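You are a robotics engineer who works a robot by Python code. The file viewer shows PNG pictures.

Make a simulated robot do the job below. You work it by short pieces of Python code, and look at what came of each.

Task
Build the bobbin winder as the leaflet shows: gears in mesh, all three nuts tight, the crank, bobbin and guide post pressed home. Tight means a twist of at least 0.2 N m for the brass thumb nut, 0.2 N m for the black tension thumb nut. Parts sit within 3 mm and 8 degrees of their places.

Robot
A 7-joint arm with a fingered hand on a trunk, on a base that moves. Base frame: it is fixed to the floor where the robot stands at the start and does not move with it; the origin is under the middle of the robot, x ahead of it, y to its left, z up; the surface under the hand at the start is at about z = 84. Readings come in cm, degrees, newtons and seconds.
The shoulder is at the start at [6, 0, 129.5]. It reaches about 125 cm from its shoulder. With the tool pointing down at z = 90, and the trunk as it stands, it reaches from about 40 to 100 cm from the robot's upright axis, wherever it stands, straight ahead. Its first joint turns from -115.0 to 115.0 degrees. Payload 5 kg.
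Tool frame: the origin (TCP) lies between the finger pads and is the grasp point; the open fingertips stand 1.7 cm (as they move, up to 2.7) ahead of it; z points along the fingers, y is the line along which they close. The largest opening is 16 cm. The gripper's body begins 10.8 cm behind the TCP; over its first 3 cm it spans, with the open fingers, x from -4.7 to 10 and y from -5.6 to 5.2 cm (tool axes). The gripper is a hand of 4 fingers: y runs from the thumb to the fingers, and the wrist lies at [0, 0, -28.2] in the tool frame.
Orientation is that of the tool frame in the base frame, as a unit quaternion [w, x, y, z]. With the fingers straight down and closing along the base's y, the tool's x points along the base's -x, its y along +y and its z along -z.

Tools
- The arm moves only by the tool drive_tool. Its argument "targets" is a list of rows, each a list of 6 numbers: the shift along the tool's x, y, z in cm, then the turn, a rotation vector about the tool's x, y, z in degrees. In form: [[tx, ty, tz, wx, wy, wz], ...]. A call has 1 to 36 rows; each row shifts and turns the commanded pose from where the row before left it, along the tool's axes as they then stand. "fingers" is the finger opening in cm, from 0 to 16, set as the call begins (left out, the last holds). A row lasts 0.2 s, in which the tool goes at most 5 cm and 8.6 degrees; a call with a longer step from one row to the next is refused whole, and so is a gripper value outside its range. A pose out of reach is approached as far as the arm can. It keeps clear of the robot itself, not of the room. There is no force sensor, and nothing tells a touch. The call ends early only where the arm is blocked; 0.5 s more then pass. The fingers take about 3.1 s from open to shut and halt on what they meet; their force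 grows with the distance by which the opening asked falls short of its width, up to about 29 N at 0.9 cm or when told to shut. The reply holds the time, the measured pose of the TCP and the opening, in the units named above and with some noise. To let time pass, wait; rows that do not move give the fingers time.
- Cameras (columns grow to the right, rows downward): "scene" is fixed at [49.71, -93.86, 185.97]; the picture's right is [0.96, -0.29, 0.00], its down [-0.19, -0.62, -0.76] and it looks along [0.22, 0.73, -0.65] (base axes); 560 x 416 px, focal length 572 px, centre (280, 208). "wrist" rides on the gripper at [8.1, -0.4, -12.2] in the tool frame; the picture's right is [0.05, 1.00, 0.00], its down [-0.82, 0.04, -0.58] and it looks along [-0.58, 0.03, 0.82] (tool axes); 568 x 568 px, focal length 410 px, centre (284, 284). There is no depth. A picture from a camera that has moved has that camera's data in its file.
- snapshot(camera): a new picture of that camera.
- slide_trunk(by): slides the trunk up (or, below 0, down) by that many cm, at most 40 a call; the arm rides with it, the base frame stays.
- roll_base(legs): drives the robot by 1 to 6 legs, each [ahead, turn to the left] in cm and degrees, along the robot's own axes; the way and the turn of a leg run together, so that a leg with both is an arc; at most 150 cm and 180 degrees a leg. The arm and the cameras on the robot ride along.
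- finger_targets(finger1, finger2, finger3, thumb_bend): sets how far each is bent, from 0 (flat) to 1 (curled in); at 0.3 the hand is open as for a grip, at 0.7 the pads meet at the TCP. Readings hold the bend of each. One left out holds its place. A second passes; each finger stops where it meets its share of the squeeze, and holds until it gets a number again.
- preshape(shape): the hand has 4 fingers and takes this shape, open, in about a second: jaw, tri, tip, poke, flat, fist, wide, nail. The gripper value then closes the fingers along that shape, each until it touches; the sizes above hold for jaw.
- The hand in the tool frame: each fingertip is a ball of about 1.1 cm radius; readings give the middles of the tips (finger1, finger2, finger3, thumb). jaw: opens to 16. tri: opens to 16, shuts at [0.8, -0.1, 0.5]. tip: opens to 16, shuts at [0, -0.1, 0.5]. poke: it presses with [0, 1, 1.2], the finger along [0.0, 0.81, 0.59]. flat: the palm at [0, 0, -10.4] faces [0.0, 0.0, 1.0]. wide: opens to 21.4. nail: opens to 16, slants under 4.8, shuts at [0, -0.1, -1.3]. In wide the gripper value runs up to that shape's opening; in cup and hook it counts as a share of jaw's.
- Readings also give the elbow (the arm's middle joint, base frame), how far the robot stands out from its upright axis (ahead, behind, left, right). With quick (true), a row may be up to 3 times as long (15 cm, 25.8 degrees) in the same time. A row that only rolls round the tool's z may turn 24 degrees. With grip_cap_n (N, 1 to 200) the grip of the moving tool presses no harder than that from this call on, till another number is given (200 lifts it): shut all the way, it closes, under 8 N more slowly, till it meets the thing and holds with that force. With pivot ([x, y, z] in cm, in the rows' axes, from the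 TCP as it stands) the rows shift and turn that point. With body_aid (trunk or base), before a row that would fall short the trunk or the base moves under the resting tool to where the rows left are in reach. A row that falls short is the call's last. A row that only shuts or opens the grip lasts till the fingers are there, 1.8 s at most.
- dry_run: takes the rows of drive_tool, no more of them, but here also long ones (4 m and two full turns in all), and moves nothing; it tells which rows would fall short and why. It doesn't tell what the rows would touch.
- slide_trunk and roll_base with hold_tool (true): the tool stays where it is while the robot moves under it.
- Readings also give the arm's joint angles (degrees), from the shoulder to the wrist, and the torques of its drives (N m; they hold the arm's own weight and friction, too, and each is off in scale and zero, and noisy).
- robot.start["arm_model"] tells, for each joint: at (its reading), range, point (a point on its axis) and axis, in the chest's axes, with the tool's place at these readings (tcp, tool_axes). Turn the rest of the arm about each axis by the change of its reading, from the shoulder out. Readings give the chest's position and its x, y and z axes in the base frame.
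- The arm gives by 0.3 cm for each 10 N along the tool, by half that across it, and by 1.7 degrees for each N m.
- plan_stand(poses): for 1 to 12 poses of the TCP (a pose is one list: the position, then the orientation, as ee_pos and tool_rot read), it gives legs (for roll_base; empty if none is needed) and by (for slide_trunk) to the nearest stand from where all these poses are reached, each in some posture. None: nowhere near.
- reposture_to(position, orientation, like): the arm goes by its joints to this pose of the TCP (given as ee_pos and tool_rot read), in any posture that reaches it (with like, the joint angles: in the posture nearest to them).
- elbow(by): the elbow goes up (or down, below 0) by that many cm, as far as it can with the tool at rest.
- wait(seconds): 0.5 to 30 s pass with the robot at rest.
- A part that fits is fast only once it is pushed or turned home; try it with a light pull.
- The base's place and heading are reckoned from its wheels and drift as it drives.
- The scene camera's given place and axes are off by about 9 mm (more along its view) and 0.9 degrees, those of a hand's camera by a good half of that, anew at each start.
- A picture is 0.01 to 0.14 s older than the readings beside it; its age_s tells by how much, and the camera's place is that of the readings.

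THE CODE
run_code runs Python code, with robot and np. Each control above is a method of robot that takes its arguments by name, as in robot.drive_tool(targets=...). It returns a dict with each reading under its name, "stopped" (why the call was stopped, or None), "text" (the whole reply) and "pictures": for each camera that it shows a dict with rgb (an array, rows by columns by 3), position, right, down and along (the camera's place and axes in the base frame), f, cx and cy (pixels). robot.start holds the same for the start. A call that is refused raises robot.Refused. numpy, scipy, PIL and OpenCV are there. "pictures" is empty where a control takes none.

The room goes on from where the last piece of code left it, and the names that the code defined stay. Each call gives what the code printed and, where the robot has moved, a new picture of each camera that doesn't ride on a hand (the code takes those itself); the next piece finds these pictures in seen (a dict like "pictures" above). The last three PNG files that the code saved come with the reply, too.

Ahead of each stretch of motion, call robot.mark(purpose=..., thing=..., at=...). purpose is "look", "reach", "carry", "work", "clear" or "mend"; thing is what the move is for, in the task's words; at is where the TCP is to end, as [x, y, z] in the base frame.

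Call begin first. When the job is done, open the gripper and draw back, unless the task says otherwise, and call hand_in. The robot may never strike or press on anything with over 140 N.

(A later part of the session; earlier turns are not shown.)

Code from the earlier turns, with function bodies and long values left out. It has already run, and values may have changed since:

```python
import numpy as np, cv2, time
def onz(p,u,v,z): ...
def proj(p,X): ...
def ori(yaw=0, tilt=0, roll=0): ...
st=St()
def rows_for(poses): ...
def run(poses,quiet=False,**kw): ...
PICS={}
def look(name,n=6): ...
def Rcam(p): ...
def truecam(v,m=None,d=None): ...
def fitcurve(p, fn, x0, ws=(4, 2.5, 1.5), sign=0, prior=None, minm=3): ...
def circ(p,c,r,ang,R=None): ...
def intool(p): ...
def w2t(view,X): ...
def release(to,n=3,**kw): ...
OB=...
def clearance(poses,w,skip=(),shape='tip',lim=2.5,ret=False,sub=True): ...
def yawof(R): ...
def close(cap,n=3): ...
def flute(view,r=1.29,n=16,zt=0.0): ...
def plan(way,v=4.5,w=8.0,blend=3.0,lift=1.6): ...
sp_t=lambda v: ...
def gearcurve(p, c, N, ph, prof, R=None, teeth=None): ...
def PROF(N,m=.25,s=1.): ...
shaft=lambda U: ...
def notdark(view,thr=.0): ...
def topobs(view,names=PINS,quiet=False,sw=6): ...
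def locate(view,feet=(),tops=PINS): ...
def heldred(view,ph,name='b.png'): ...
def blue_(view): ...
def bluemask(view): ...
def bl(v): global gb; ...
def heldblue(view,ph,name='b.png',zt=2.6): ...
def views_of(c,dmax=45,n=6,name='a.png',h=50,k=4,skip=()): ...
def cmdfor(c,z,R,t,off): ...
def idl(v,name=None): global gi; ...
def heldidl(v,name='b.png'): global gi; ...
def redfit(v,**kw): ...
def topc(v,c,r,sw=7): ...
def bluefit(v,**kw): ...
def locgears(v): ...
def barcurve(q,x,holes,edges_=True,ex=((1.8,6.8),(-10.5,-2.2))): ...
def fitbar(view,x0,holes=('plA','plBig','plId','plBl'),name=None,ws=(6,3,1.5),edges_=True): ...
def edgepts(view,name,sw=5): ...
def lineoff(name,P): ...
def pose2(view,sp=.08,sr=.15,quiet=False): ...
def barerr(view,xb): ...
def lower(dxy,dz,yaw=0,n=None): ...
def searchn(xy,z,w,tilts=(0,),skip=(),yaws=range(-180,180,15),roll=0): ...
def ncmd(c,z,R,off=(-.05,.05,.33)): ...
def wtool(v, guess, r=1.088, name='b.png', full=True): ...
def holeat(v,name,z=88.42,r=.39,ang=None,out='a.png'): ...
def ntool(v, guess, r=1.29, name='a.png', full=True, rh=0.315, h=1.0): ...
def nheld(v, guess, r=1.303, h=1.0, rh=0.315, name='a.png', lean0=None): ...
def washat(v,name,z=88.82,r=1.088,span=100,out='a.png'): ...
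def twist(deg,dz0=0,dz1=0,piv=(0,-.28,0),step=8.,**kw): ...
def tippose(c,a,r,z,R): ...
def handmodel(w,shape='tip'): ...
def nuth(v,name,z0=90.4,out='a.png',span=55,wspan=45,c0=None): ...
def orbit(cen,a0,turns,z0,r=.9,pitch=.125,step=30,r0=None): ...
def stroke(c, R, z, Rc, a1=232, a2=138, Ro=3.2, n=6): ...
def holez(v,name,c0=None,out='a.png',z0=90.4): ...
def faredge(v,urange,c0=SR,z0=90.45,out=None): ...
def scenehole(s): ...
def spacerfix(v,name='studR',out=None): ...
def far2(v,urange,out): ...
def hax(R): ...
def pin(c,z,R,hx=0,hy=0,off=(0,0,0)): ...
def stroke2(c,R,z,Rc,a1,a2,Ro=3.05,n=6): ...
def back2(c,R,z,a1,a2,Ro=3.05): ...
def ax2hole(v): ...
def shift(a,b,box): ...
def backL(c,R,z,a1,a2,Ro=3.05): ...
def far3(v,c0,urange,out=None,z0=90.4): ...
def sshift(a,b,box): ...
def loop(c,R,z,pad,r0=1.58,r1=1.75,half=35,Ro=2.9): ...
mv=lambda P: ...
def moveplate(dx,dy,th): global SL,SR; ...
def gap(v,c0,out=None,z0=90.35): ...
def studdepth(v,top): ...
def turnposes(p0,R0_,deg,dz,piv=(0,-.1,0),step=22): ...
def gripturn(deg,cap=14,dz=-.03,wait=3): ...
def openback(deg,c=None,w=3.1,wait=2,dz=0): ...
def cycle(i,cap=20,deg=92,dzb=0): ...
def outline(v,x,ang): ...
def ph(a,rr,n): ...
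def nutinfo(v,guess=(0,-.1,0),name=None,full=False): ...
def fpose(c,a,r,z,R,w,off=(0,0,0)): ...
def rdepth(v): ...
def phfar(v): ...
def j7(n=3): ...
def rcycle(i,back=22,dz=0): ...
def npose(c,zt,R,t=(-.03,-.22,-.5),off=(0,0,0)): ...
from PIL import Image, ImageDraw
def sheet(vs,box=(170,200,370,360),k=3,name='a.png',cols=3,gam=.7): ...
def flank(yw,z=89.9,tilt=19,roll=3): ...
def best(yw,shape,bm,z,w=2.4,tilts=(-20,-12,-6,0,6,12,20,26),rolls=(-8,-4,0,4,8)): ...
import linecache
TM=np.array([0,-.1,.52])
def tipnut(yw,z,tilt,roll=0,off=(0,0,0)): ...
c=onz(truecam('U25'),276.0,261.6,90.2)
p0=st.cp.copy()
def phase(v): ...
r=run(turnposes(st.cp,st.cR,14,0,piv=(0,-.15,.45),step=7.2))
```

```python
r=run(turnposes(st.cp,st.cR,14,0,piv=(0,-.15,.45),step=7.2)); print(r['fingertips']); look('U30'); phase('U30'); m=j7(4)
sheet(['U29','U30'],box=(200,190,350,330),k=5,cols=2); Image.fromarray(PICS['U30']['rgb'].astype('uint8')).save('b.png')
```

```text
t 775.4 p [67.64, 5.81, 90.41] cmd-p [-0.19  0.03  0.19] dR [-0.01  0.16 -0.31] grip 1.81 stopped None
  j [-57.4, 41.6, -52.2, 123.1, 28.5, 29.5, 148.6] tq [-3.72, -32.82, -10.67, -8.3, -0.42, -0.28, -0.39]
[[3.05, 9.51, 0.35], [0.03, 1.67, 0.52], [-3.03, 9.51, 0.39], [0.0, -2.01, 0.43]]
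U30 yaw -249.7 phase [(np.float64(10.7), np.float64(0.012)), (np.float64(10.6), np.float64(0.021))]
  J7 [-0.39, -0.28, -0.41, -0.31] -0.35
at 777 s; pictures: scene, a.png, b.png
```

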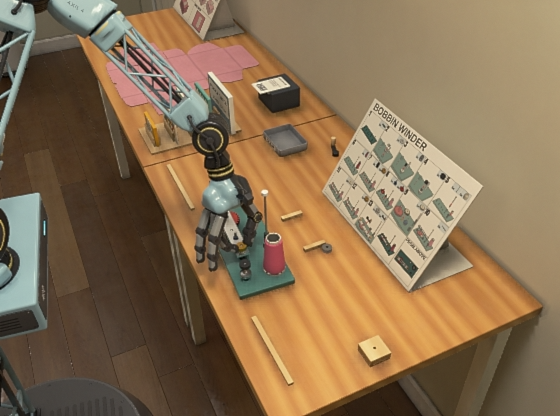

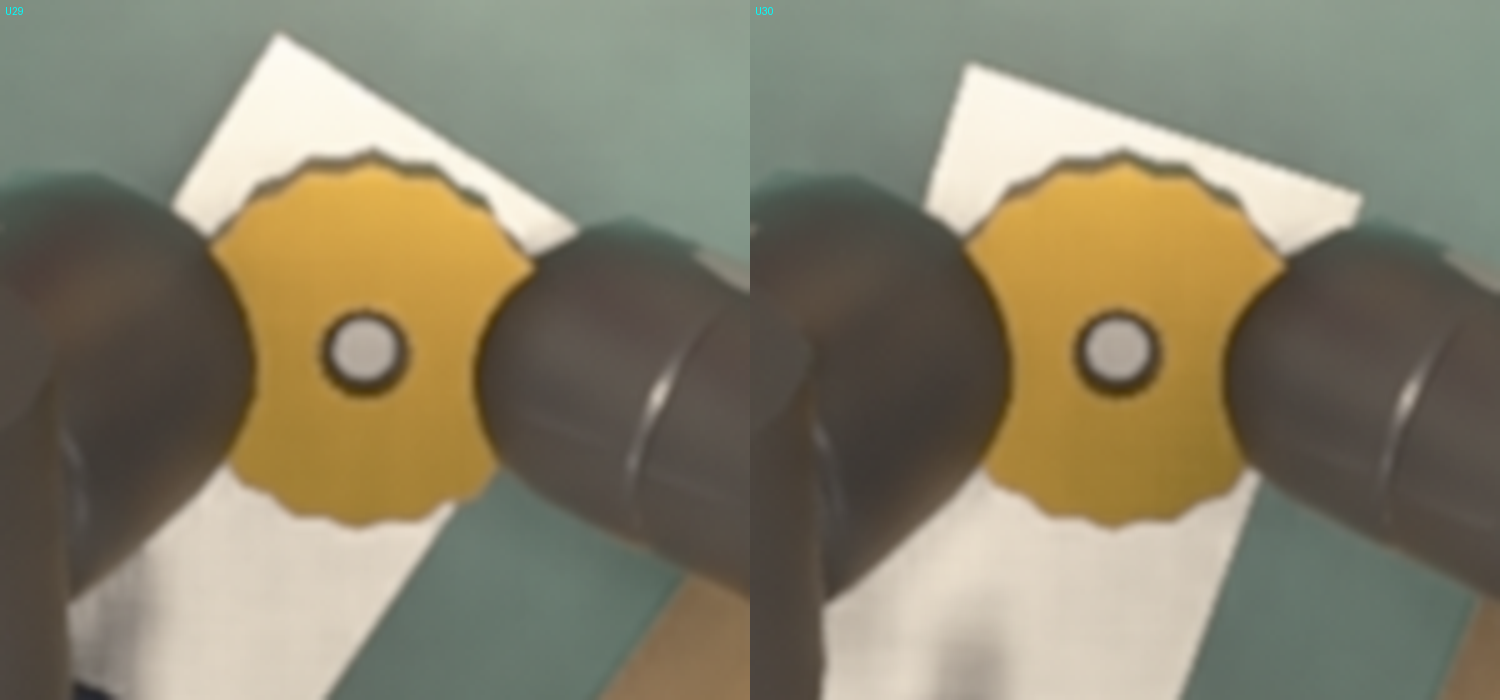

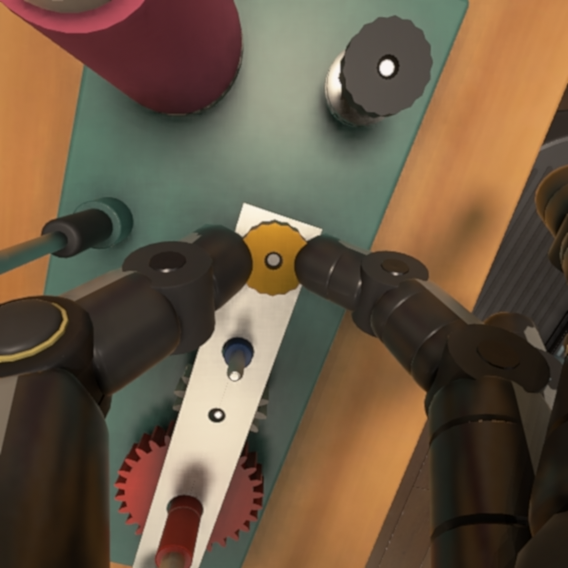

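```python
for yw in (-250,-255,-260,-265,-270):
    row=[]
    for t,ro in [(-18,.5),(-22,-2),(-22,-5),(-26,-2),(-26,-5),(-30,-5),(-26,-8),(-18,-8)]:
        o=clearance([tipnut(yw,89.95,t,ro)],1.5,skip=('nutR','wwR','studR','spR'),shape='tip',lim=3,ret=True)
        o=[(v,n) for v,n in o if not (n=='bridge' and v[1] in('ttip','ftip'))]
        row.append(f"({t},{ro}) {o[0][0][0]} {o[0][1]}/{o[0][0][1]}")
    print(yw,' | '.join(row))
am=robot.start['arm_model']; print([j['range'] for j in am['joints']] if 'joints' in am else am)
PVT=np.array([0,-.15,.45]); cpv=st.cp+st.cR.apply(PVT)
def about(yw,t,ro): R=ori(yw,t,ro); return (cpv-R.apply(PVT),R)
ps=[about(-254,-20,-1),about(-259,-23,-3),about(-264,-25,-4.5)]
print(robot.dry_run(targets=rows_for(ps))['text'])
```

```text
-250 (-18,0.5) 0.78 post/thumb | (-22,-2) 1.28 post/thumb | (-22,-5) 1.55 post/thumb | (-26,-2) 1.57 post/thumb | (-26,-5) 1.85 post/thumb | (-30,-5) 2.15 post/thumb | (-26,-8) 2.13 post/thumb | (-18,-8) 1.55 post/thumb
-255 (-18,0.5) 0.34 post/thumb | (-22,-2) 0.82 post/thumb | (-22,-5) 1.12 post/thumb | (-26,-2) 1.09 post/thumb | (-26,-5) 1.38 post/thumb | (-30,-5) 1.65 post/thumb | (-26,-8) 1.68 post/thumb | (-18,-8) 1.18 post/thumb
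-260 (-18,0.5) -0.04 post/thumb | (-22,-2) 0.4 post/thumb | (-22,-5) 0.71 post/thumb | (-26,-2) 0.62 post/thumb | (-26,-5) 0.93 post/thumb | (-30,-5) 1.17 post/thumb | (-26,-8) 1.25 post/thumb | (-18,-8) 0.85 post/thumb
-265 (-18,0.5) -0.32 post/thumb | (-22,-2) 0.03 post/thumb | (-22,-5) 0.35 post/thumb | (-26,-2) 0.18 post/thumb | (-26,-5) 0.5 post/thumb | (-30,-5) 0.7 post/thumb | (-26,-8) 0.84 post/thumb | (-18,-8) 0.58 post/thumb
-270 (-18,0.5) -0.45 post/thumb | (-22,-2) -0.25 post/thumb | (-22,-5) 0.07 post/thumb | (-26,-2) -0.19 post/thumb | (-26,-5) 0.14 post/thumb | (-30,-5) 0.26 post/thumb | (-26,-8) 0.47 post/thumb | (-18,-8) 0.38 post/thumb
{'at': [-8.15, 33.69, 30.6, 100.45, -21.12, 51.65, -42.18], 'range': [[-112.0, 112.0], [-18.0, 155.0], [-147.0, 147.0], [2.0, 147.0], [-164.0, 164.0], [-115.0, 115.0], [-172.0, 172.0]], 'point': [[5.99, -0.02, -9.99], [5.99, -0.02, 0.01], [14.21, 1.15, 12.47], [36.15, 6.51, 39.49], [46.75, 15.89, 33.5], [63.25, 34.1, 14.06], [63.25, 34.1, 7.06]], 'axis': [[0.0001, 0.0002, -1.0], [-0.1417, 0.9899, 0.0002], [0.549, 0.0784, 0.8321], [-0.5413, 0.7919, 0.2825], [0.5267, 0.5813, -0.6203], [-0.7411, 0.6714, -0.0002], [0.0003, 0.0, -1.0]], 'slides': [False, False, False, False, False, False, False], 'tcp': [63.26, 34.1, -14.11], 'tool_axes': [[-1.0, -0.0002, -0.0003], [-0.0002, 1.0, 0.0], [0.0003, 0.0, -1.0]]}
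every row is in reach
fingertips at the last pose, as now bent (base frame): [[58.6, 1.7, 90.7], [65.9, 5.4, 89.9], [57.9, 7.1, 88.1], [69.6, 5.9, 90.2]]
at 777 s; pictures: scene
```

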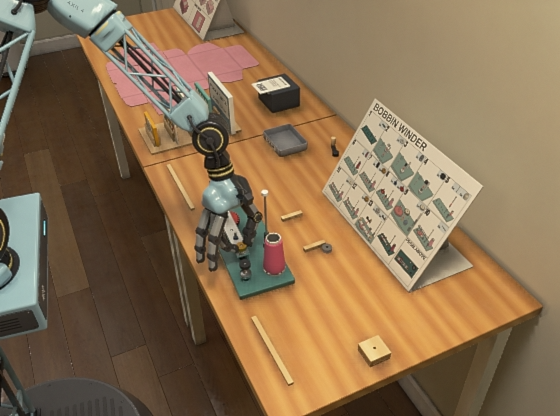

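```python
ps=[about(-253,-20.5,-1),about(-259,-24,-3.3),about(-263.5,-27,-5)]
clearance([(p_-(st.cp-st.p),R_) for p_,R_ in ps],1.5,skip=('nutR','wwR','studR','spR'),shape='tip',lim=1.5)
r=run(ps); print(r['fingertips']); look('U31'); phase('U31'); m=j7(4)
sheet(['U30','U31'],box=(200,190,350,330),k=5,cols=2)
```

```text
clear 3 [('bridge', 0.25, 'ftip', 2), ('post', 0.71, 'thumb', 2)]
t 778.0 p [67.61, 5.74, 90.52] cmd-p [-0.19  0.19  0.04] dR [-0.02 -0.11 -0.62] grip 1.82 stopped None
  j [-69.2, 53.2, -63.6, 122.9, 36.6, 32.1, 158.0] tq [-3.7, -32.21, -12.38, -6.54, -0.38, -0.74, -0.4]
[[3.05, 9.51, 0.35], [0.03, 1.67, 0.52], [-3.03, 9.51, 0.39], [-0.02, -2.08, 0.43]]
U31 yaw -262.8 phase [(np.float64(3.3), np.float64(0.021)), (np.float64(1.2), np.float64(0.024))]
  J7 [-0.4, -0.35, -0.36, -0.39] -0.38
at 779 s; pictures: scene, a.png
```

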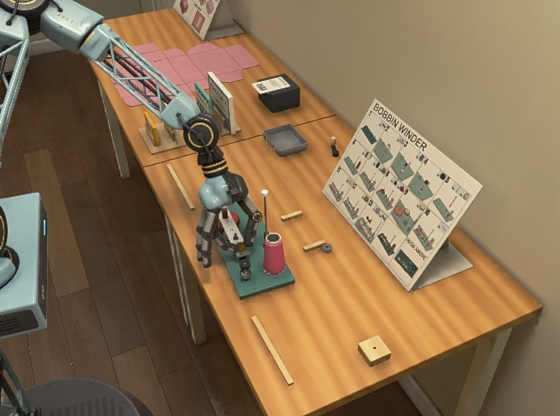

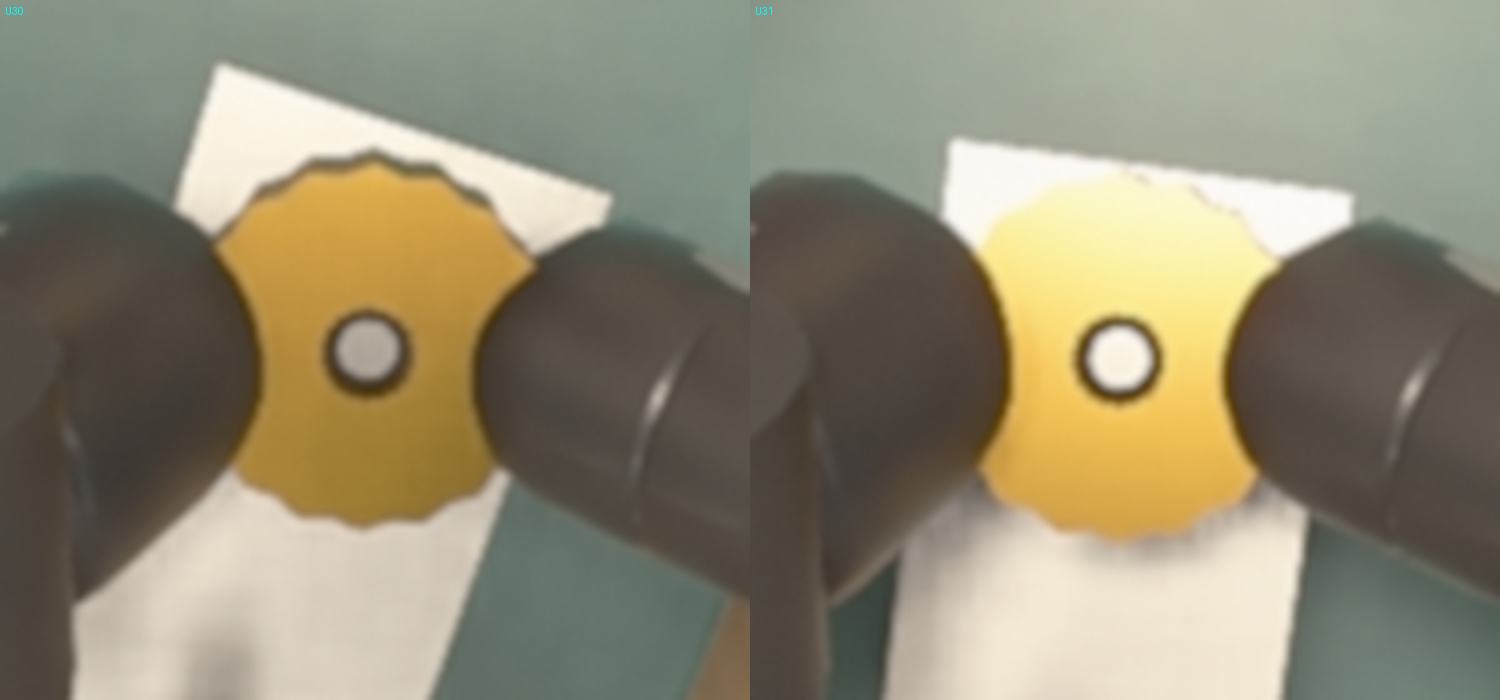

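```python
r=release(3.2,1); print(r['grip_width'],r['joint torques']); b=j7(2)
ps=[about(-259,-24,-3.3),about(-252,-20.5,-1)]+[about(y,-18,.5) for y in (-244,-236,-228,-221,-217)]
ps=[(p_+[0,0,.02],R_) for p_,R_ in ps]
clearance([(p_-np.array([-.19,.17,.14]),R_) for p_,R_ in ps],3.2,skip=('nutR','wwR','studR','spR'),shape='tip',lim=1.5)
r=run(ps); look('U32'); phase('U32'); print(np.round(st.p+st.R.apply(np.array(st.r['fingertips'])),2).tolist())
sheet(['U31','U32'],box=(200,190,350,330),k=5,cols=2)
```

```text
3.33 [-2.9, -33.61, -12.65, -7.8, -0.56, -0.78, -0.75]
  J7 [-0.75, -0.6] -0.68
clear 7 [('post', 0.32, 'thumb', 0), ('bridge', 0.42, 'ttip', 6), ('tnut', 1.1, 'idle', 6), ('blue', 1.2, 'ttip', 6), ('knob', 1.39, 'body', 2)]
t 783.6 p [67.61, 5.73, 90.47] cmd-p [-0.18 -0.    0.15] dR [0.28 0.03 0.04] grip 3.29 stopped None
  j [-49.3, 33.2, -42.3, 129.6, 28.8, 14.9, 113.9] tq [-3.72, -29.09, -6.72, -9.67, -0.05, -0.67, -0.73]
U32 yaw -217.0 phase [(np.float64(2.8), np.float64(0.015)), (np.float64(6.0), np.float64(0.006))]
[[62.17, -5.53, 92.91], [66.16, 3.48, 89.87], [57.39, -2.3, 91.15], [69.4, 7.96, 90.09]]
at 784 s; pictures: scene, a.png
```

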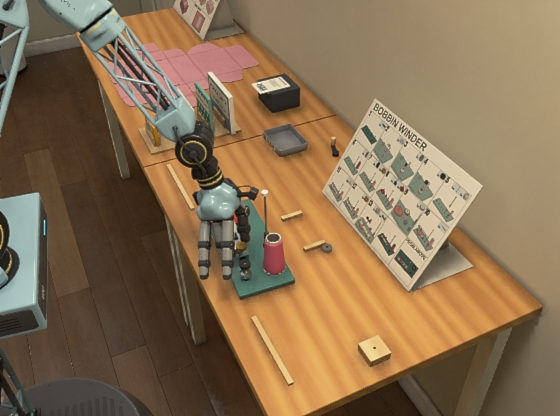

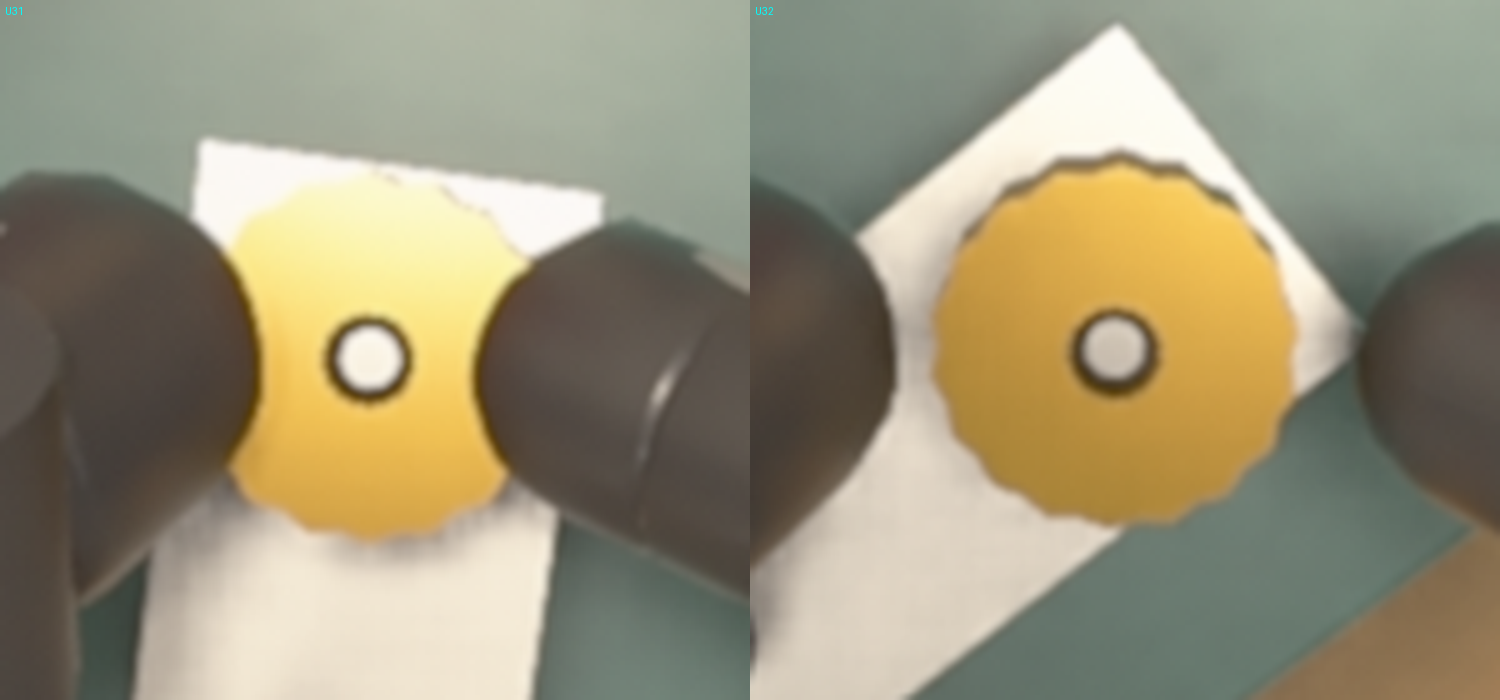

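```python
r=close(29,4); print(r['grip_width'],r['joint torques'],r['fingertips']); look('U33'); phase('U33')
r=run(turnposes(st.cp,st.cR,15,0,piv=(0,-.15,.45),step=7.6)); print(r['fingertips']); look('U34'); phase('U34'); m=j7(2)
sheet(['U33','U34'],box=(200,190,350,330),k=5,cols=2)
```

```text
2.11 [-3.77, -29.64, -6.67, -9.58, -0.04, -0.76, -0.53] [[3.0, 10.61, -0.08], [-0.03, 1.92, 0.63], [-3.0, 10.75, -0.2], [0.04, -2.19, 0.29]]
U33 yaw -216.8 phase [(np.float64(2.8), np.float64(0.014)), (np.float64(4.9), np.float64(0.01))]
t 786.3 p [67.5, 5.98, 90.57] cmd-p [-0.07 -0.2   0.05] dR [-0.05 -0.1  -0.34] grip 2.06 stopped None
  j [-56.1, 38.2, -49.9, 127.1, 32.6, 21.9, 126.6] tq [0.35, -31.45, -12.79, -12.01, -0.49, -2.12, -0.48]
[[2.96, 9.57, 0.39], [-0.05, 1.76, 0.6], [-3.02, 9.49, 0.54], [0.04, -2.19, 0.29]]
U34 yaw -231.6 phase [(np.float64(19.8), np.float64(0.015)), (np.float64(1.4), np.float64(0.008))]
  J7 [-0.48, -0.43] -0.45
at 787 s; pictures: scene, a.png
```

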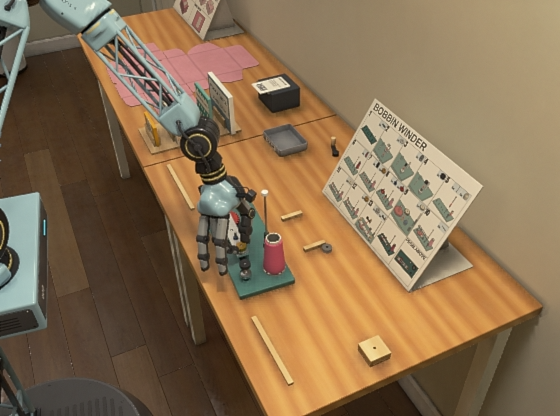

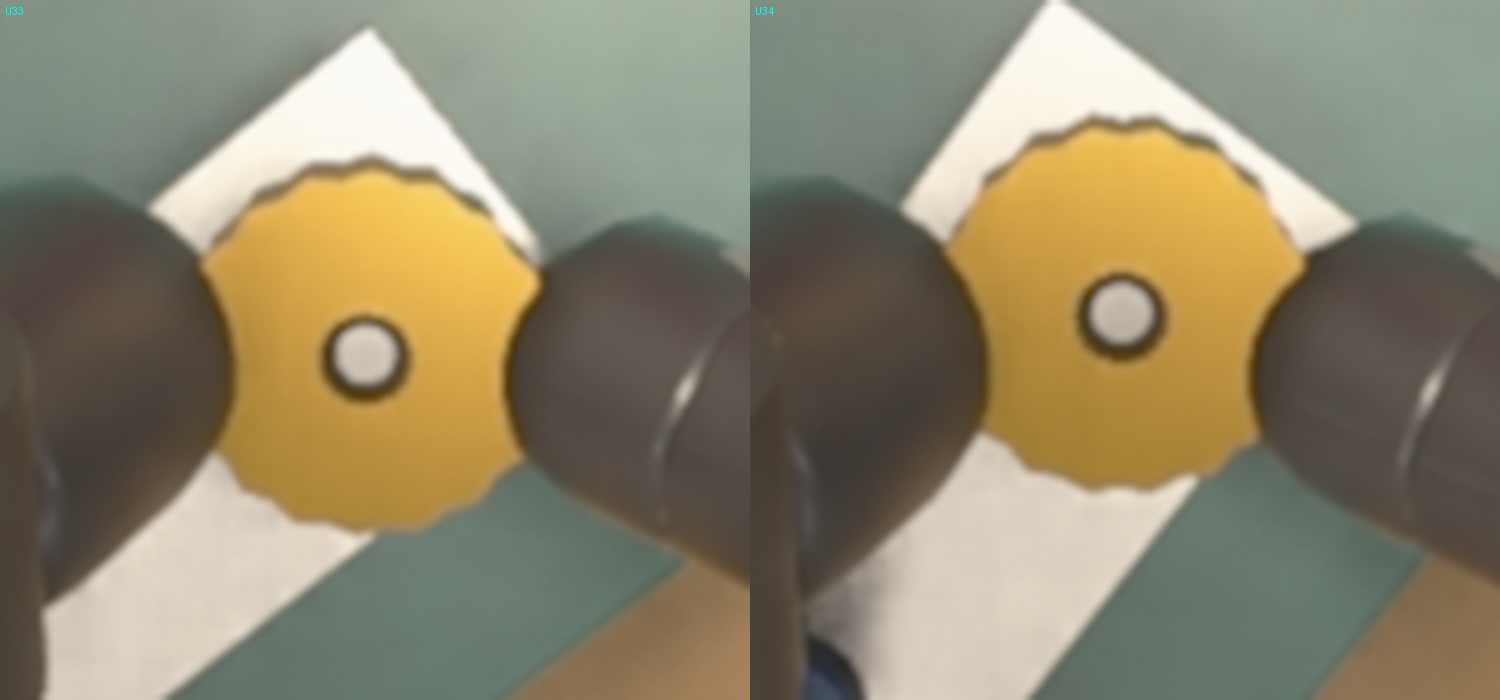

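```python
for v in ['N10','N11','N12','N13','N14','N15','N16_0','N16_1','N16_2','N17','T43b','T44b','T45b','T46b','T47b','T48b','T49b','T52','T53_0','T53_1','T54','U2','U4','U6','U29','U30','U31']:
    p=PICS[v]
    if 'cR' in p: print(v,round(yawof(p['tR']),1),np.round(np.degrees((p['cR']*p['tR'].inv()).as_rotvec()),2), round(np.linalg.norm(p['tips'][1]-p['tips'][3])-2.4,2) if 'tips' in p else '')
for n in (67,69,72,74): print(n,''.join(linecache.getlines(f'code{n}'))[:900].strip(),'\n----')
sheet(['N13','N15','N16_0','N16_1','N16_2','N17'],box=(215,200,335,320),k=4,gam=.5)
```

```text
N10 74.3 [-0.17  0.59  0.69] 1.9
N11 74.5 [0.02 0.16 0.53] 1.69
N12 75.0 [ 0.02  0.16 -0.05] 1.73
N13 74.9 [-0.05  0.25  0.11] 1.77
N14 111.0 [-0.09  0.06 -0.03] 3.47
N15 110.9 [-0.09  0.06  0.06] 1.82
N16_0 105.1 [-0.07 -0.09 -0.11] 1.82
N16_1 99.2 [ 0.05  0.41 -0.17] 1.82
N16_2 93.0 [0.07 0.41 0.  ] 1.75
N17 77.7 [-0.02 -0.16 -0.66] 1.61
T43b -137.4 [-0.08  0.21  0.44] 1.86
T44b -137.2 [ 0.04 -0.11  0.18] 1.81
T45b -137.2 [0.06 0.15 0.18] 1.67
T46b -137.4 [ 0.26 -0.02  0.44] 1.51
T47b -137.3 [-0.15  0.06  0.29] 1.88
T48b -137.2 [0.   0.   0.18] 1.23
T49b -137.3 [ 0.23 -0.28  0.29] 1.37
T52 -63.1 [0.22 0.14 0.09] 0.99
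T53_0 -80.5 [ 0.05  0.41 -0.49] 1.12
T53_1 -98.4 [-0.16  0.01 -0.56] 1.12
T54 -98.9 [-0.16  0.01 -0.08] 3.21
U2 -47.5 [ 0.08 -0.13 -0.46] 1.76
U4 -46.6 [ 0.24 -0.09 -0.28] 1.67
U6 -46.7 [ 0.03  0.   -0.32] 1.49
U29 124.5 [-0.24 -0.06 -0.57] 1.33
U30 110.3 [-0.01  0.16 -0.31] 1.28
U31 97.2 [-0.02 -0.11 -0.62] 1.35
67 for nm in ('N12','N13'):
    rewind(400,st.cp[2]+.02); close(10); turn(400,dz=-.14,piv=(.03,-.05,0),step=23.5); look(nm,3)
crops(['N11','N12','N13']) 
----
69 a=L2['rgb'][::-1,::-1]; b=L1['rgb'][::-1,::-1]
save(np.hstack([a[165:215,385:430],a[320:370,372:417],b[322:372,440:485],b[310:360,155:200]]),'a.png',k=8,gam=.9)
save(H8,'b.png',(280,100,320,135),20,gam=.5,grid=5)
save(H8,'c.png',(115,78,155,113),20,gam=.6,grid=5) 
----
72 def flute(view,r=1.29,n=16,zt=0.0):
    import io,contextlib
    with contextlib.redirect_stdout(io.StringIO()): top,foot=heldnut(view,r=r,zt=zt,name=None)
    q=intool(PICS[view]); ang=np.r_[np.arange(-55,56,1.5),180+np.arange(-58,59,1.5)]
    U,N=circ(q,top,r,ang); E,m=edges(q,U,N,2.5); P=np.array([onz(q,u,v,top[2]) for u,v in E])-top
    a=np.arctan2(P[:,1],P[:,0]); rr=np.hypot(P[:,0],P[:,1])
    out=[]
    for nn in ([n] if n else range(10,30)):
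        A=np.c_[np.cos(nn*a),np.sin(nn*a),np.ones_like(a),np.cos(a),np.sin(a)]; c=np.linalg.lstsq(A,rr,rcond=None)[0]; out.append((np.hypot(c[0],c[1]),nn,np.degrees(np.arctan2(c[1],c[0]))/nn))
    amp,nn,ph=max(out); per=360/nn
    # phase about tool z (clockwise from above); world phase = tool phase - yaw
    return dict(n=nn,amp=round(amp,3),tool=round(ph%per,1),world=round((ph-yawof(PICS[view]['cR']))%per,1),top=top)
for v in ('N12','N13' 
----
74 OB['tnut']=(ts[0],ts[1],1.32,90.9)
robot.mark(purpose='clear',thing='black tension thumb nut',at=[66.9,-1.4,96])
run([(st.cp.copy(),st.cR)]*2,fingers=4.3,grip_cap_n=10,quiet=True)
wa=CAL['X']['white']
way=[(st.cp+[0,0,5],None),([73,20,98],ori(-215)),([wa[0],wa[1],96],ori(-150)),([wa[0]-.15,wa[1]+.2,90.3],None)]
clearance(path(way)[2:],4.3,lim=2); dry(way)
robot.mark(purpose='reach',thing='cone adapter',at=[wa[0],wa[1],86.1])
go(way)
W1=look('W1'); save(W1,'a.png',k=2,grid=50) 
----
at 787 s; pictures: a.png
```

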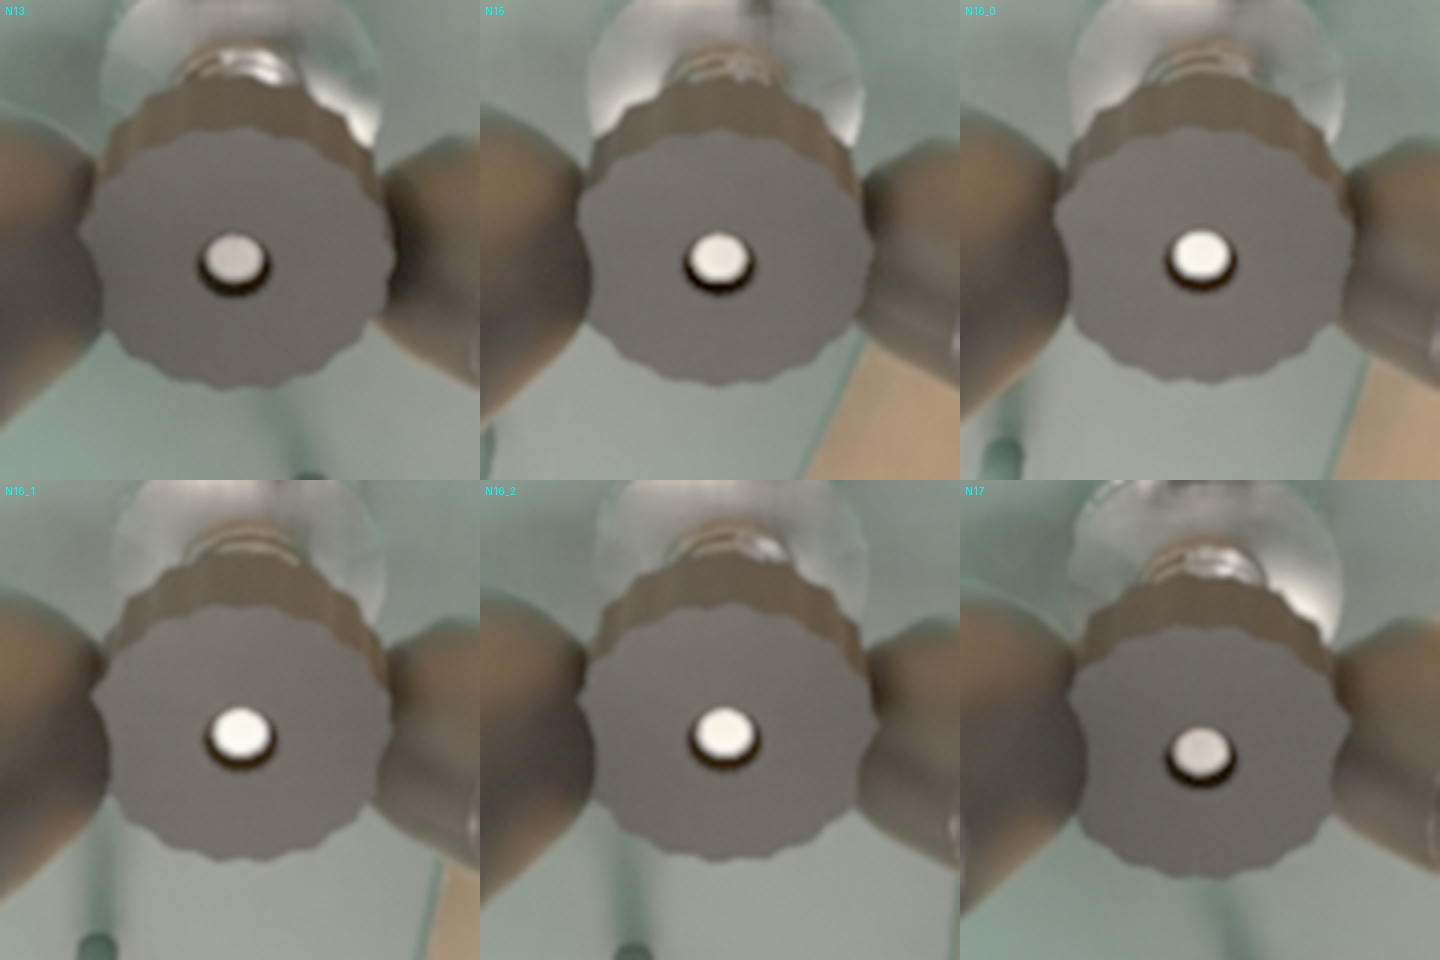

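```python
for v in ['N9','N10','N11','N12','N13','N14','N15','N16_0','N16_1','N16_2','N17']:
    try:
        f=flute(v,n=18); x=f['top']
        try: sd=round(studdepth(v,np.array(x)),3)
        except Exception as e: sd=str(e)[:30]
        print(v,round(yawof(PICS[v]['tR']),1),{k:(np.round(f[k],2)) for k in f},sd)
    except Exception as e: print(v,e)
TN=np.array(OB['tnut'][:2])
def tipat(cxy,yw,z,tilt,roll=0,off=(0,0,0)):
    R=ori(yw,tilt,roll); return (np.r_[cxy[:2],z]-R.apply(TM)+off,R)
for yw in range(-160,-271,-10):
    row=[]
    for t,ro in [(0,0),(-8,0),(-16,0),(0,-4),(-8,-4)]:
        o=clearance([tipat(TN,yw,90.4,t,ro)],3.2,skip=('tnut','tstud','discs'),shape='tip',lim=5,ret=True)
        row.append(f"({t},{ro}) {o[0][0][0]} {o[0][1]}/{o[0][0][1]}")
    print(yw,' | '.join(row))
```

```text
N9 115.1 {'n': np.int64(18), 'amp': np.float64(0.02), 'tool': np.float64(1.2), 'world': np.float64(6.2), 'top': array([ 0.07, -0.02,  0.02])} 0.424
N10 74.3 {'n': np.int64(18), 'amp': np.float64(0.02), 'tool': np.float64(14.7), 'world': np.float64(19.7), 'top': array([ 0.09, -0.01, -0.07])} 0.308
N11 74.5 {'n': np.int64(18), 'amp': np.float64(0.02), 'tool': np.float64(13.9), 'world': np.float64(18.9), 'top': array([ 0.09, -0.03, -0.07])} 0.18
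N12 75.0 {'n': np.int64(18), 'amp': np.float64(0.02), 'tool': np.float64(1.1), 'world': np.float64(6.1), 'top': array([ 0.2 , -0.05, -0.2 ])} 0.124
N13 74.9 {'n': np.int64(18), 'amp': np.float64(0.02), 'tool': np.float64(2.6), 'world': np.float64(7.6), 'top': array([ 0.37, -0.07, -0.38])} 0.108
N14 111.0 {'n': np.int64(18), 'amp': np.float64(0.02), 'tool': np.float64(18.5), 'world': np.float64(7.5), 'top': array([ 0.16, -0.  , -0.06])} 0.096
N15 110.9 {'n': np.int64(18), 'amp': np.float64(0.02), 'tool': np.float64(18.7), 'world': np.float64(7.7), 'top': array([ 0.19, -0.02, -0.07])} 0.104
N16_0 105.1 {'n': np.int64(18), 'amp': np.float64(0.02), 'tool': np.float64(12.7), 'world': np.float64(7.7), 'top': array([ 0.25, -0.01, -0.12])} 0.104
N16_1 99.2 {'n': np.int64(18), 'amp': np.float64(0.02), 'tool': np.float64(7.2), 'world': np.float64(8.2), 'top': array([ 0.27, -0.01, -0.13])} 0.116
N16_2 93.0 {'n': np.int64(18), 'amp': np.float64(0.02), 'tool': np.float64(1.5), 'world': np.float64(8.5), 'top': array([ 0.26,  0.02, -0.11])} 0.108
N17 77.7 {'n': np.int64(18), 'amp': np.float64(0.02), 'tool': np.float64(8.8), 'world': np.float64(11.8), 'top': array([ 0.05, -0.  , -0.09])} 0.12
-160 (0,0) 1.96 nutR/ttip | (-8,0) 2.04 nutR/ttip | (-16,0) 2.09 nutR/ttip | (0,-4) 2.08 nutR/ttip | (-8,-4) 2.14 nutR/ttip
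-170 (0,0) 1.65 nutR/ttip | (-8,0) 1.72 nutR/ttip | (-16,0) 1.76 nutR/ttip | (0,-4) 1.79 nutR/ttip | (-8,-4) 1.84 nutR/ttip
-180 (0,0) 1.48 nutR/ttip | (-8,0) 1.5 nutR/ttip | (-16,0) 1.52 nutR/ttip | (0,-4) 1.63 nutR/ttip | (-8,-4) 1.65 nutR/ttip
-190 (0,0) 1.45 nutR/ttip | (-8,0) 1.43 nutR/ttip | (-16,0) 1.41 nutR/ttip | (0,-4) 1.6 nutR/ttip | (-8,-4) 1.59 nutR/ttip
-200 (0,0) 1.58 nutR/ttip | (-8,0) 1.53 nutR/ttip | (-16,0) 1.47 nutR/ttip | (0,-4) 1.72 nutR/ttip | (-8,-4) 1.68 nutR/ttip
-210 (0,0) 1.85 nutR/ttip | (-8,0) 1.76 nutR/ttip | (-16,0) 1.65 nutR/ttip | (0,-4) 1.86 cone2/thumb | (-8,-4) 1.9 nutR/ttip
-220 (0,0) 0.94 cone2/thumb | (-8,0) 1.58 cone2/thumb | (-16,0) 1.86 cone1/ttip | (0,-4) 1.03 cone2/thumb | (-8,-4) 1.68 cone2/thumb
-230 (0,0) 0.03 cone2/thumb | (-8,0) 0.66 cone2/thumb | (-16,0) 1.27 cone2/thumb | (0,-4) 0.22 cone2/thumb | (-8,-4) 0.85 cone2/thumb
-240 (0,0) -0.8 cone2/thumb | (-8,0) -0.25 cone2/thumb | (-16,0) 0.33 cone2/thumb | (0,-4) -0.48 cone2/thumb | (-8,-4) 0.04 cone2/thumb
-250 (0,0) -1.42 cone3/thumb | (-8,0) -1.05 cone2/thumb | (-16,0) -0.59 cone2/thumb | (0,-4) -0.98 cone2/thumb | (-8,-4) -0.64 cone2/thumb
-260 (0,0) -1.64 cone3/thumb | (-8,0) -1.56 cone3/thumb | (-16,0) -1.4 cone2/thumb | (0,-4) -1.23 cone3/thumb | (-8,-4) -1.1 cone2/thumb
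-270 (0,0) -1.49 cone3/thumb | (-8,0) -1.68 cone3/thumb | (-16,0) -1.72 cone3/thumb | (0,-4) -1.04 cone2/thumb | (-8,-4) -1.3 cone3/thumb
at 787 s; pictures: none, as the robot has not moved
```

```python
pg,Rg=tipat(TN,-178,92.6,0,0,off=(-.15,.1,.2))
robot.mark(purpose='reach',thing='black tension thumb nut (check that it is tight)',at=[float(TN[0]),float(TN[1]),90.9])
r=release(3.4,1); print(r['grip_width'],r['joint torques'])
way=[(st.cp+[-.1,-.3,3.3],ori(-222,-16,0)),(np.array([66.8,2,94.2]),ori(-198,-8,0)),(pg+[0,0,.6],Rg),(pg,Rg)]
ps=plan(way,v=2.5,w=8,lift=1.2,blend=1.5); o=clearance(ps,3.4,skip=('nutR','wwR','studR'),lim=2,ret=True); print(o,len(ps)); assert o[0][0][0]>.6
run(ps); look('U35'); x=ntool('U35',w2t('U35',np.r_[TN,90.9]),r=1.29,name='a.png',full=True); print(flute('U35',n=18,zt=x[2]))
```

```text
3.55 [-3.86, -30.86, -7.97, -8.49, -0.33, -0.68, -0.61]
[((1.13, 'ttip', 0), 'bridge'), ((1.23, 'ftip', 10), 'tnut'), ((1.71, 'ftip', 7), 'tstud')] 11
t 791.0 p [66.87, -1.55, 93.42] cmd-p [-0.11  0.21 -0.1 ] dR [-0.12  0.11 -0.18] grip 3.52 stopped None
  j [-21.1, 27.4, -26.9, 122.4, 21.6, 34.6, 66.5] tq [-4.57, -30.51, -3.17, -10.61, -0.23, -0.14, -0.42]
nut U35 tool [ 0.26 -0.18  2.31] res 0.5 world [67.01 -1.22 91.05]
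{'n': 18, 'amp': np.float64(0.009), 'tool': np.float64(11.8), 'world': np.float64(9.8), 'top': array([-1.25, -0.21,  2.27])}
at 791 s; pictures: scene, a.png
```

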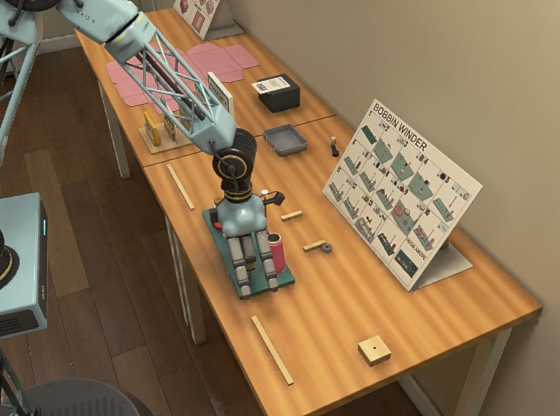

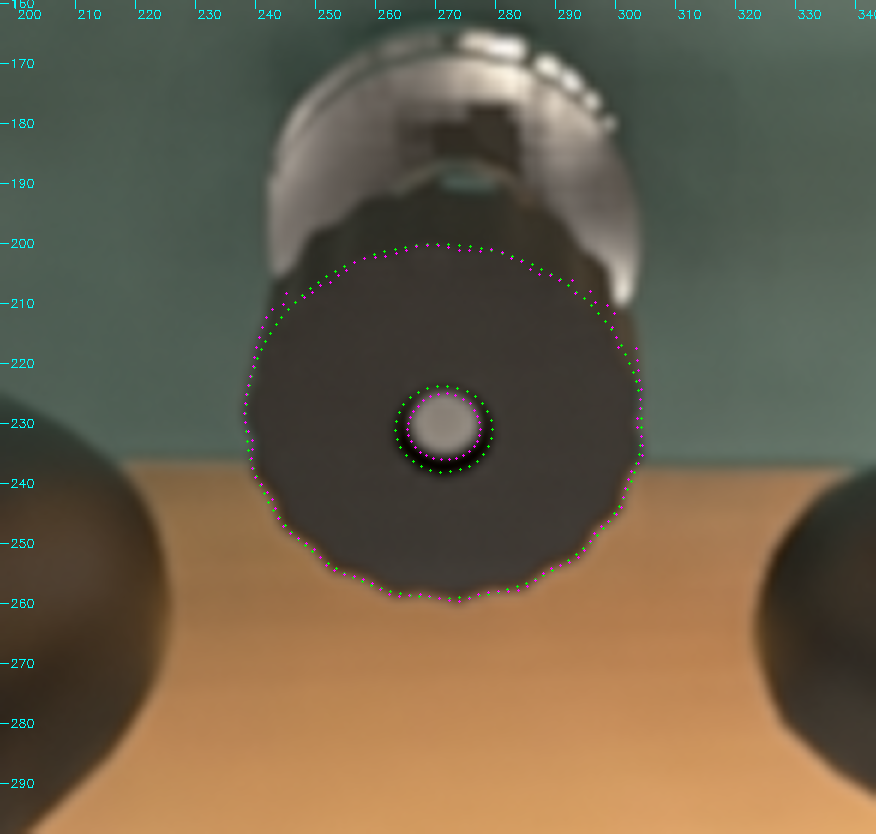

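```python
cN=onz(truecam('U35'),271.5,231.0,90.93); xt=w2t('U35',cN); print(cN,xt)
dd=st.R.apply([xt[0],xt[1]+.1,0]); lower(dd[:2]*.8,-(st.cp[2]-90.95))
look('U36'); x=nutinfo('U36',(0,-.1,0),name='a.png'); print(np.round(st.p+st.R.apply(np.array(st.r['fingertips'])),2).tolist())
```

```text
[66.96 -1.22 90.93] [ 0.2  -0.18  2.43]
t 792.4 p [67.05, -1.24, 90.94] cmd-p [-0.13 -0.04  0.01] dR [-0.    0.11  0.05] grip 3.52 stopped None
  j [-19.7, 30.0, -25.2, 122.4, 23.6, 32.1, 65.2] tq [-3.04, -33.33, -2.69, -9.83, 0.02, -0.32, -0.57]
U36 top [-0.18 -0.02  0.06] depth 0.108 phase world 8.6 in hand 6.6 amp 0.024 yaw -178.1
[[70.51, -13.53, 92.45], [67.17, -4.02, 90.37], [64.43, -13.73, 92.47], [66.91, 1.75, 90.52]]
at 792 s; pictures: scene, a.png
```

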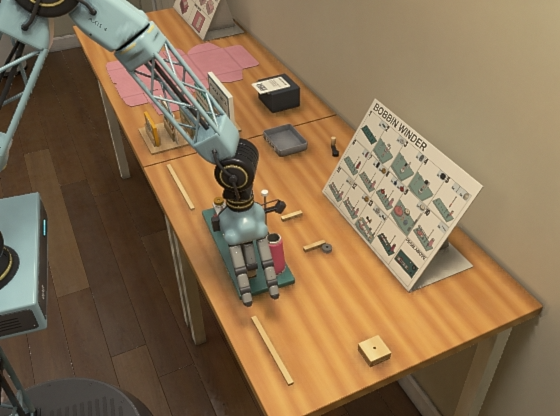

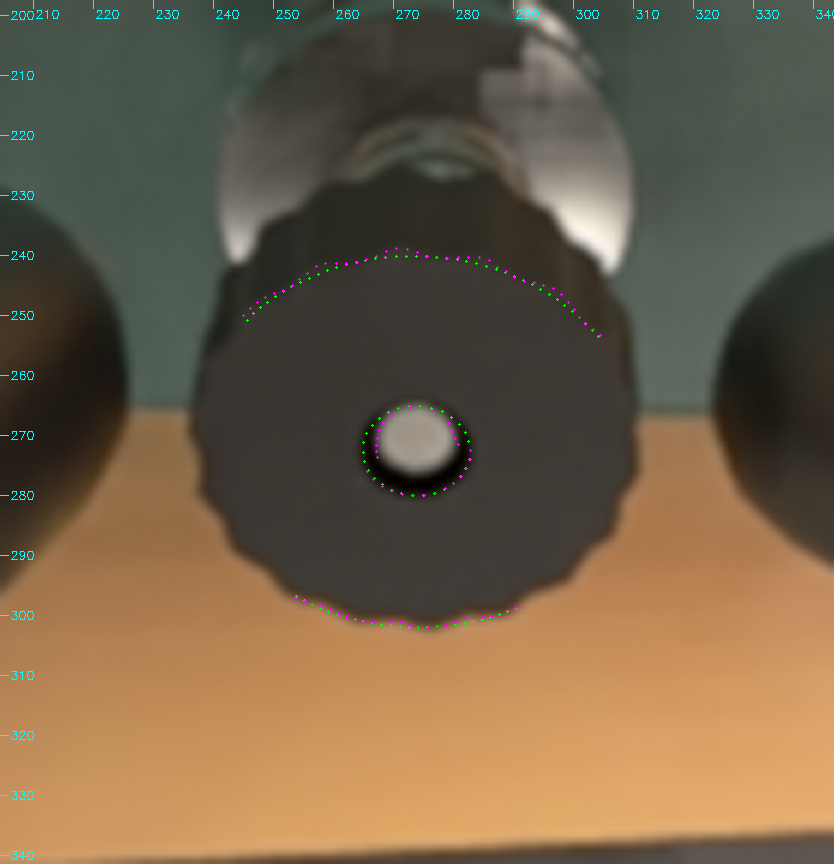

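```python
robot.mark(purpose='work',thing='black tension thumb nut',at=[float(v) for v in st.p])
pc=st.cp+st.R.apply([-.12,.04,0])+[0,0,-.03]
r=run([(pc,st.cR)]*4,fingers=0,grip_cap_n=29); print(r['fingertips']); look('U37'); nutinfo('U37',(-.05,-.08,0))
r=run(turnposes(st.cp,st.cR,16,0,piv=(0,-.1,0),step=8.2)); print(r['fingertips']); look('U38'); nutinfo('U38',(-.05,-.08,0)); m=j7(2)
r=run(turnposes(st.cp,st.cR,15,0,piv=(0,-.1,0),step=8.2)); print(r['fingertips']); look('U39'); nutinfo('U39',(-.05,-.08,0)); m=j7(3)
sheet(['U37','U38','U39'],box=(215,200,335,320),k=5,gam=.5)
```

```text
t 793.7 p [67.04, -1.27, 90.89] cmd-p [-0.24 -0.05  0.03] dR [0.   0.   0.05] grip 2.21 stopped None
  j [-19.7, 30.0, -25.2, 122.4, 23.6, 32.0, 65.2] tq [-3.87, -32.98, -3.78, -10.16, -0.3, -0.16, -0.59]
[[3.06, 11.92, -0.98], [0.01, 1.88, 0.53], [-2.97, 11.91, -0.97], [-0.05, -2.26, 0.32]]
U37 top [-0.14 -0.06 -0.04] depth 0.124 phase world 9.0 in hand 7.0 amp 0.023 yaw -178.1
t 794.8 p [66.89, -1.43, 90.91] cmd-p [-0.11  0.11  0.01] dR [ 0.14  0.21 -0.56] grip 2.13 stopped None
  j [-22.9, 30.8, -29.1, 122.7, 27.1, 32.6, 77.5] tq [-1.99, -33.11, -5.93, -9.84, -0.35, -0.46, -0.32]
[[2.99, 9.67, 0.37], [0.03, 1.84, 0.52], [-2.93, 9.55, 0.41], [-0.05, -2.26, 0.32]]
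U38 top [-0.04 -0.09 -0.02] depth 0.116 phase world 7.0 in hand 0.4 amp 0.022 yaw 166.6
  J7 [-0.32, -0.4] -0.36
t 796.2 p [66.84, -1.39, 90.94] cmd-p [-0.09  0.08 -0.02] dR [ 0.25  0.05 -0.76] grip 2.13 stopped None
  j [-26.2, 31.7, -32.9, 122.7, 30.4, 33.6, 89.5] tq [-1.7, -32.67, -7.48, -9.98, -0.11, -0.54, -0.15]
[[2.96, 9.4, 0.48], [0.03, 1.84, 0.52], [-2.98, 9.42, 0.42], [-0.05, -2.26, 0.32]]
U39 top [ 0.01 -0.09 -0.02] depth 0.124 phase world 15.0 in hand 3.2 amp 0.022 yaw 151.8
  J7 [-0.15, -0.21, -0.31] -0.22
at 797 s; pictures: scene, a.png
```

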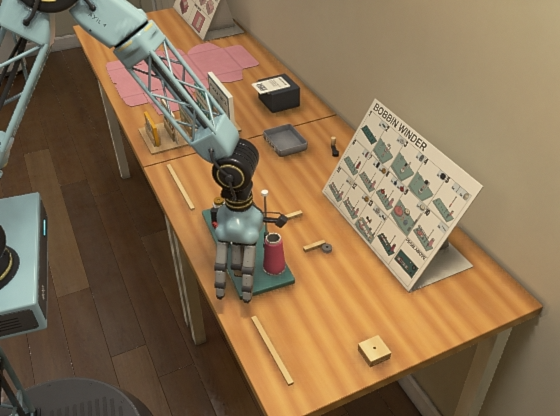

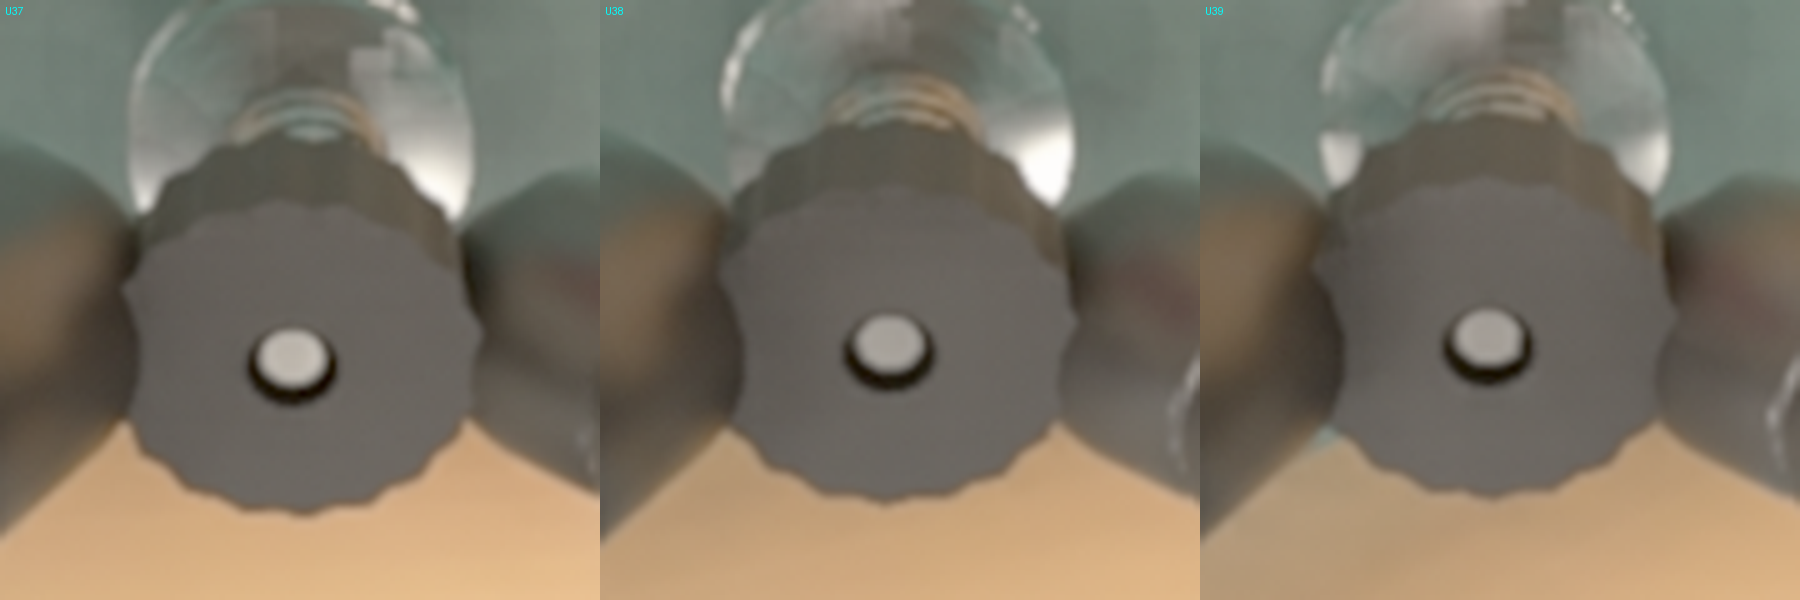

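```python
print([k for k in PICS if k[0] in 'LAI'])
for nm,P in (('bobbin',(89.33,3.48,85.1)),('hub',(106.1,41.7,85.6))):
    out=[]
    for k,p in PICS.items():
        try: q=truecam(k)
        except Exception: q=p
        d=np.array(P)-q['position']; z=d@q['along']
        if z<3: continue
        u,v=proj(q,np.array(P))[:2]
        if 15<u<q['rgb'].shape[1]-15 and 15<v<q['rgb'].shape[0]-15: out.append((round(z,1),k,int(u),int(v)))
    print(nm,sorted(out)[:14])
Image.fromarray(np.clip(PICS['L2']['rgb'][::-1,::-1],0,255).astype('uint8')).resize((1420,1420),Image.LANCZOS).save('a.png')
```

```text
['A0', 'L1', 'L2', 'I1', 'I2', 'I3', 'I4', 'I5', 'I6', 'I7', 'I8', 'I9', 'I10', 'I11', 'I12', 'I13', 'I14', 'I15', 'I16', 'I17']
bobbin [(np.float64(18.3), 'T2', 119, 385), (np.float64(18.3), 'T3', 114, 385), (np.float64(19.2), 'T4', 130, 369), (np.float64(19.7), 'T1', 132, 355), (np.float64(24.4), 'H3', 355, 496), (np.float64(24.4), 'H4', 354, 498), (np.float64(24.6), 'H5', 350, 493), (np.float64(26.6), 'H6', 350, 454), (np.float64(26.6), 'H7', 350, 455), (np.float64(27.6), 'H2', 346, 442), (np.float64(29.1), 'N7', 504, 411), (np.float64(29.3), 'H10', 515, 215), (np.float64(29.3), 'H11', 515, 215), (np.float64(29.7), 'H9', 513, 223)]
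hub [(np.float64(18.3), 'I3', 104, 394), (np.float64(18.5), 'I2', 107, 393), (np.float64(19.0), 'I4', 113, 383), (np.float64(20.5), 'I1', 120, 354), (np.float64(36.5), 'I6', 392, 540), (np.float64(59.4), 'A0', 319, 364), (np.float64(61.1), 'H10', 373, 70), (np.float64(61.1), 'H11', 373, 70), (np.float64(61.5), 'H9', 373, 75), (np.float64(62.9), 'H8', 370, 90), (np.float64(63.7), 'W0', 315, 397), (np.float64(67.4), 'G8', 367, 410), (np.float64(68.1), 'G7', 366, 401), (np.float64(175.9), 'S', 334, 151)]
at 797 s; pictures: a.png
```

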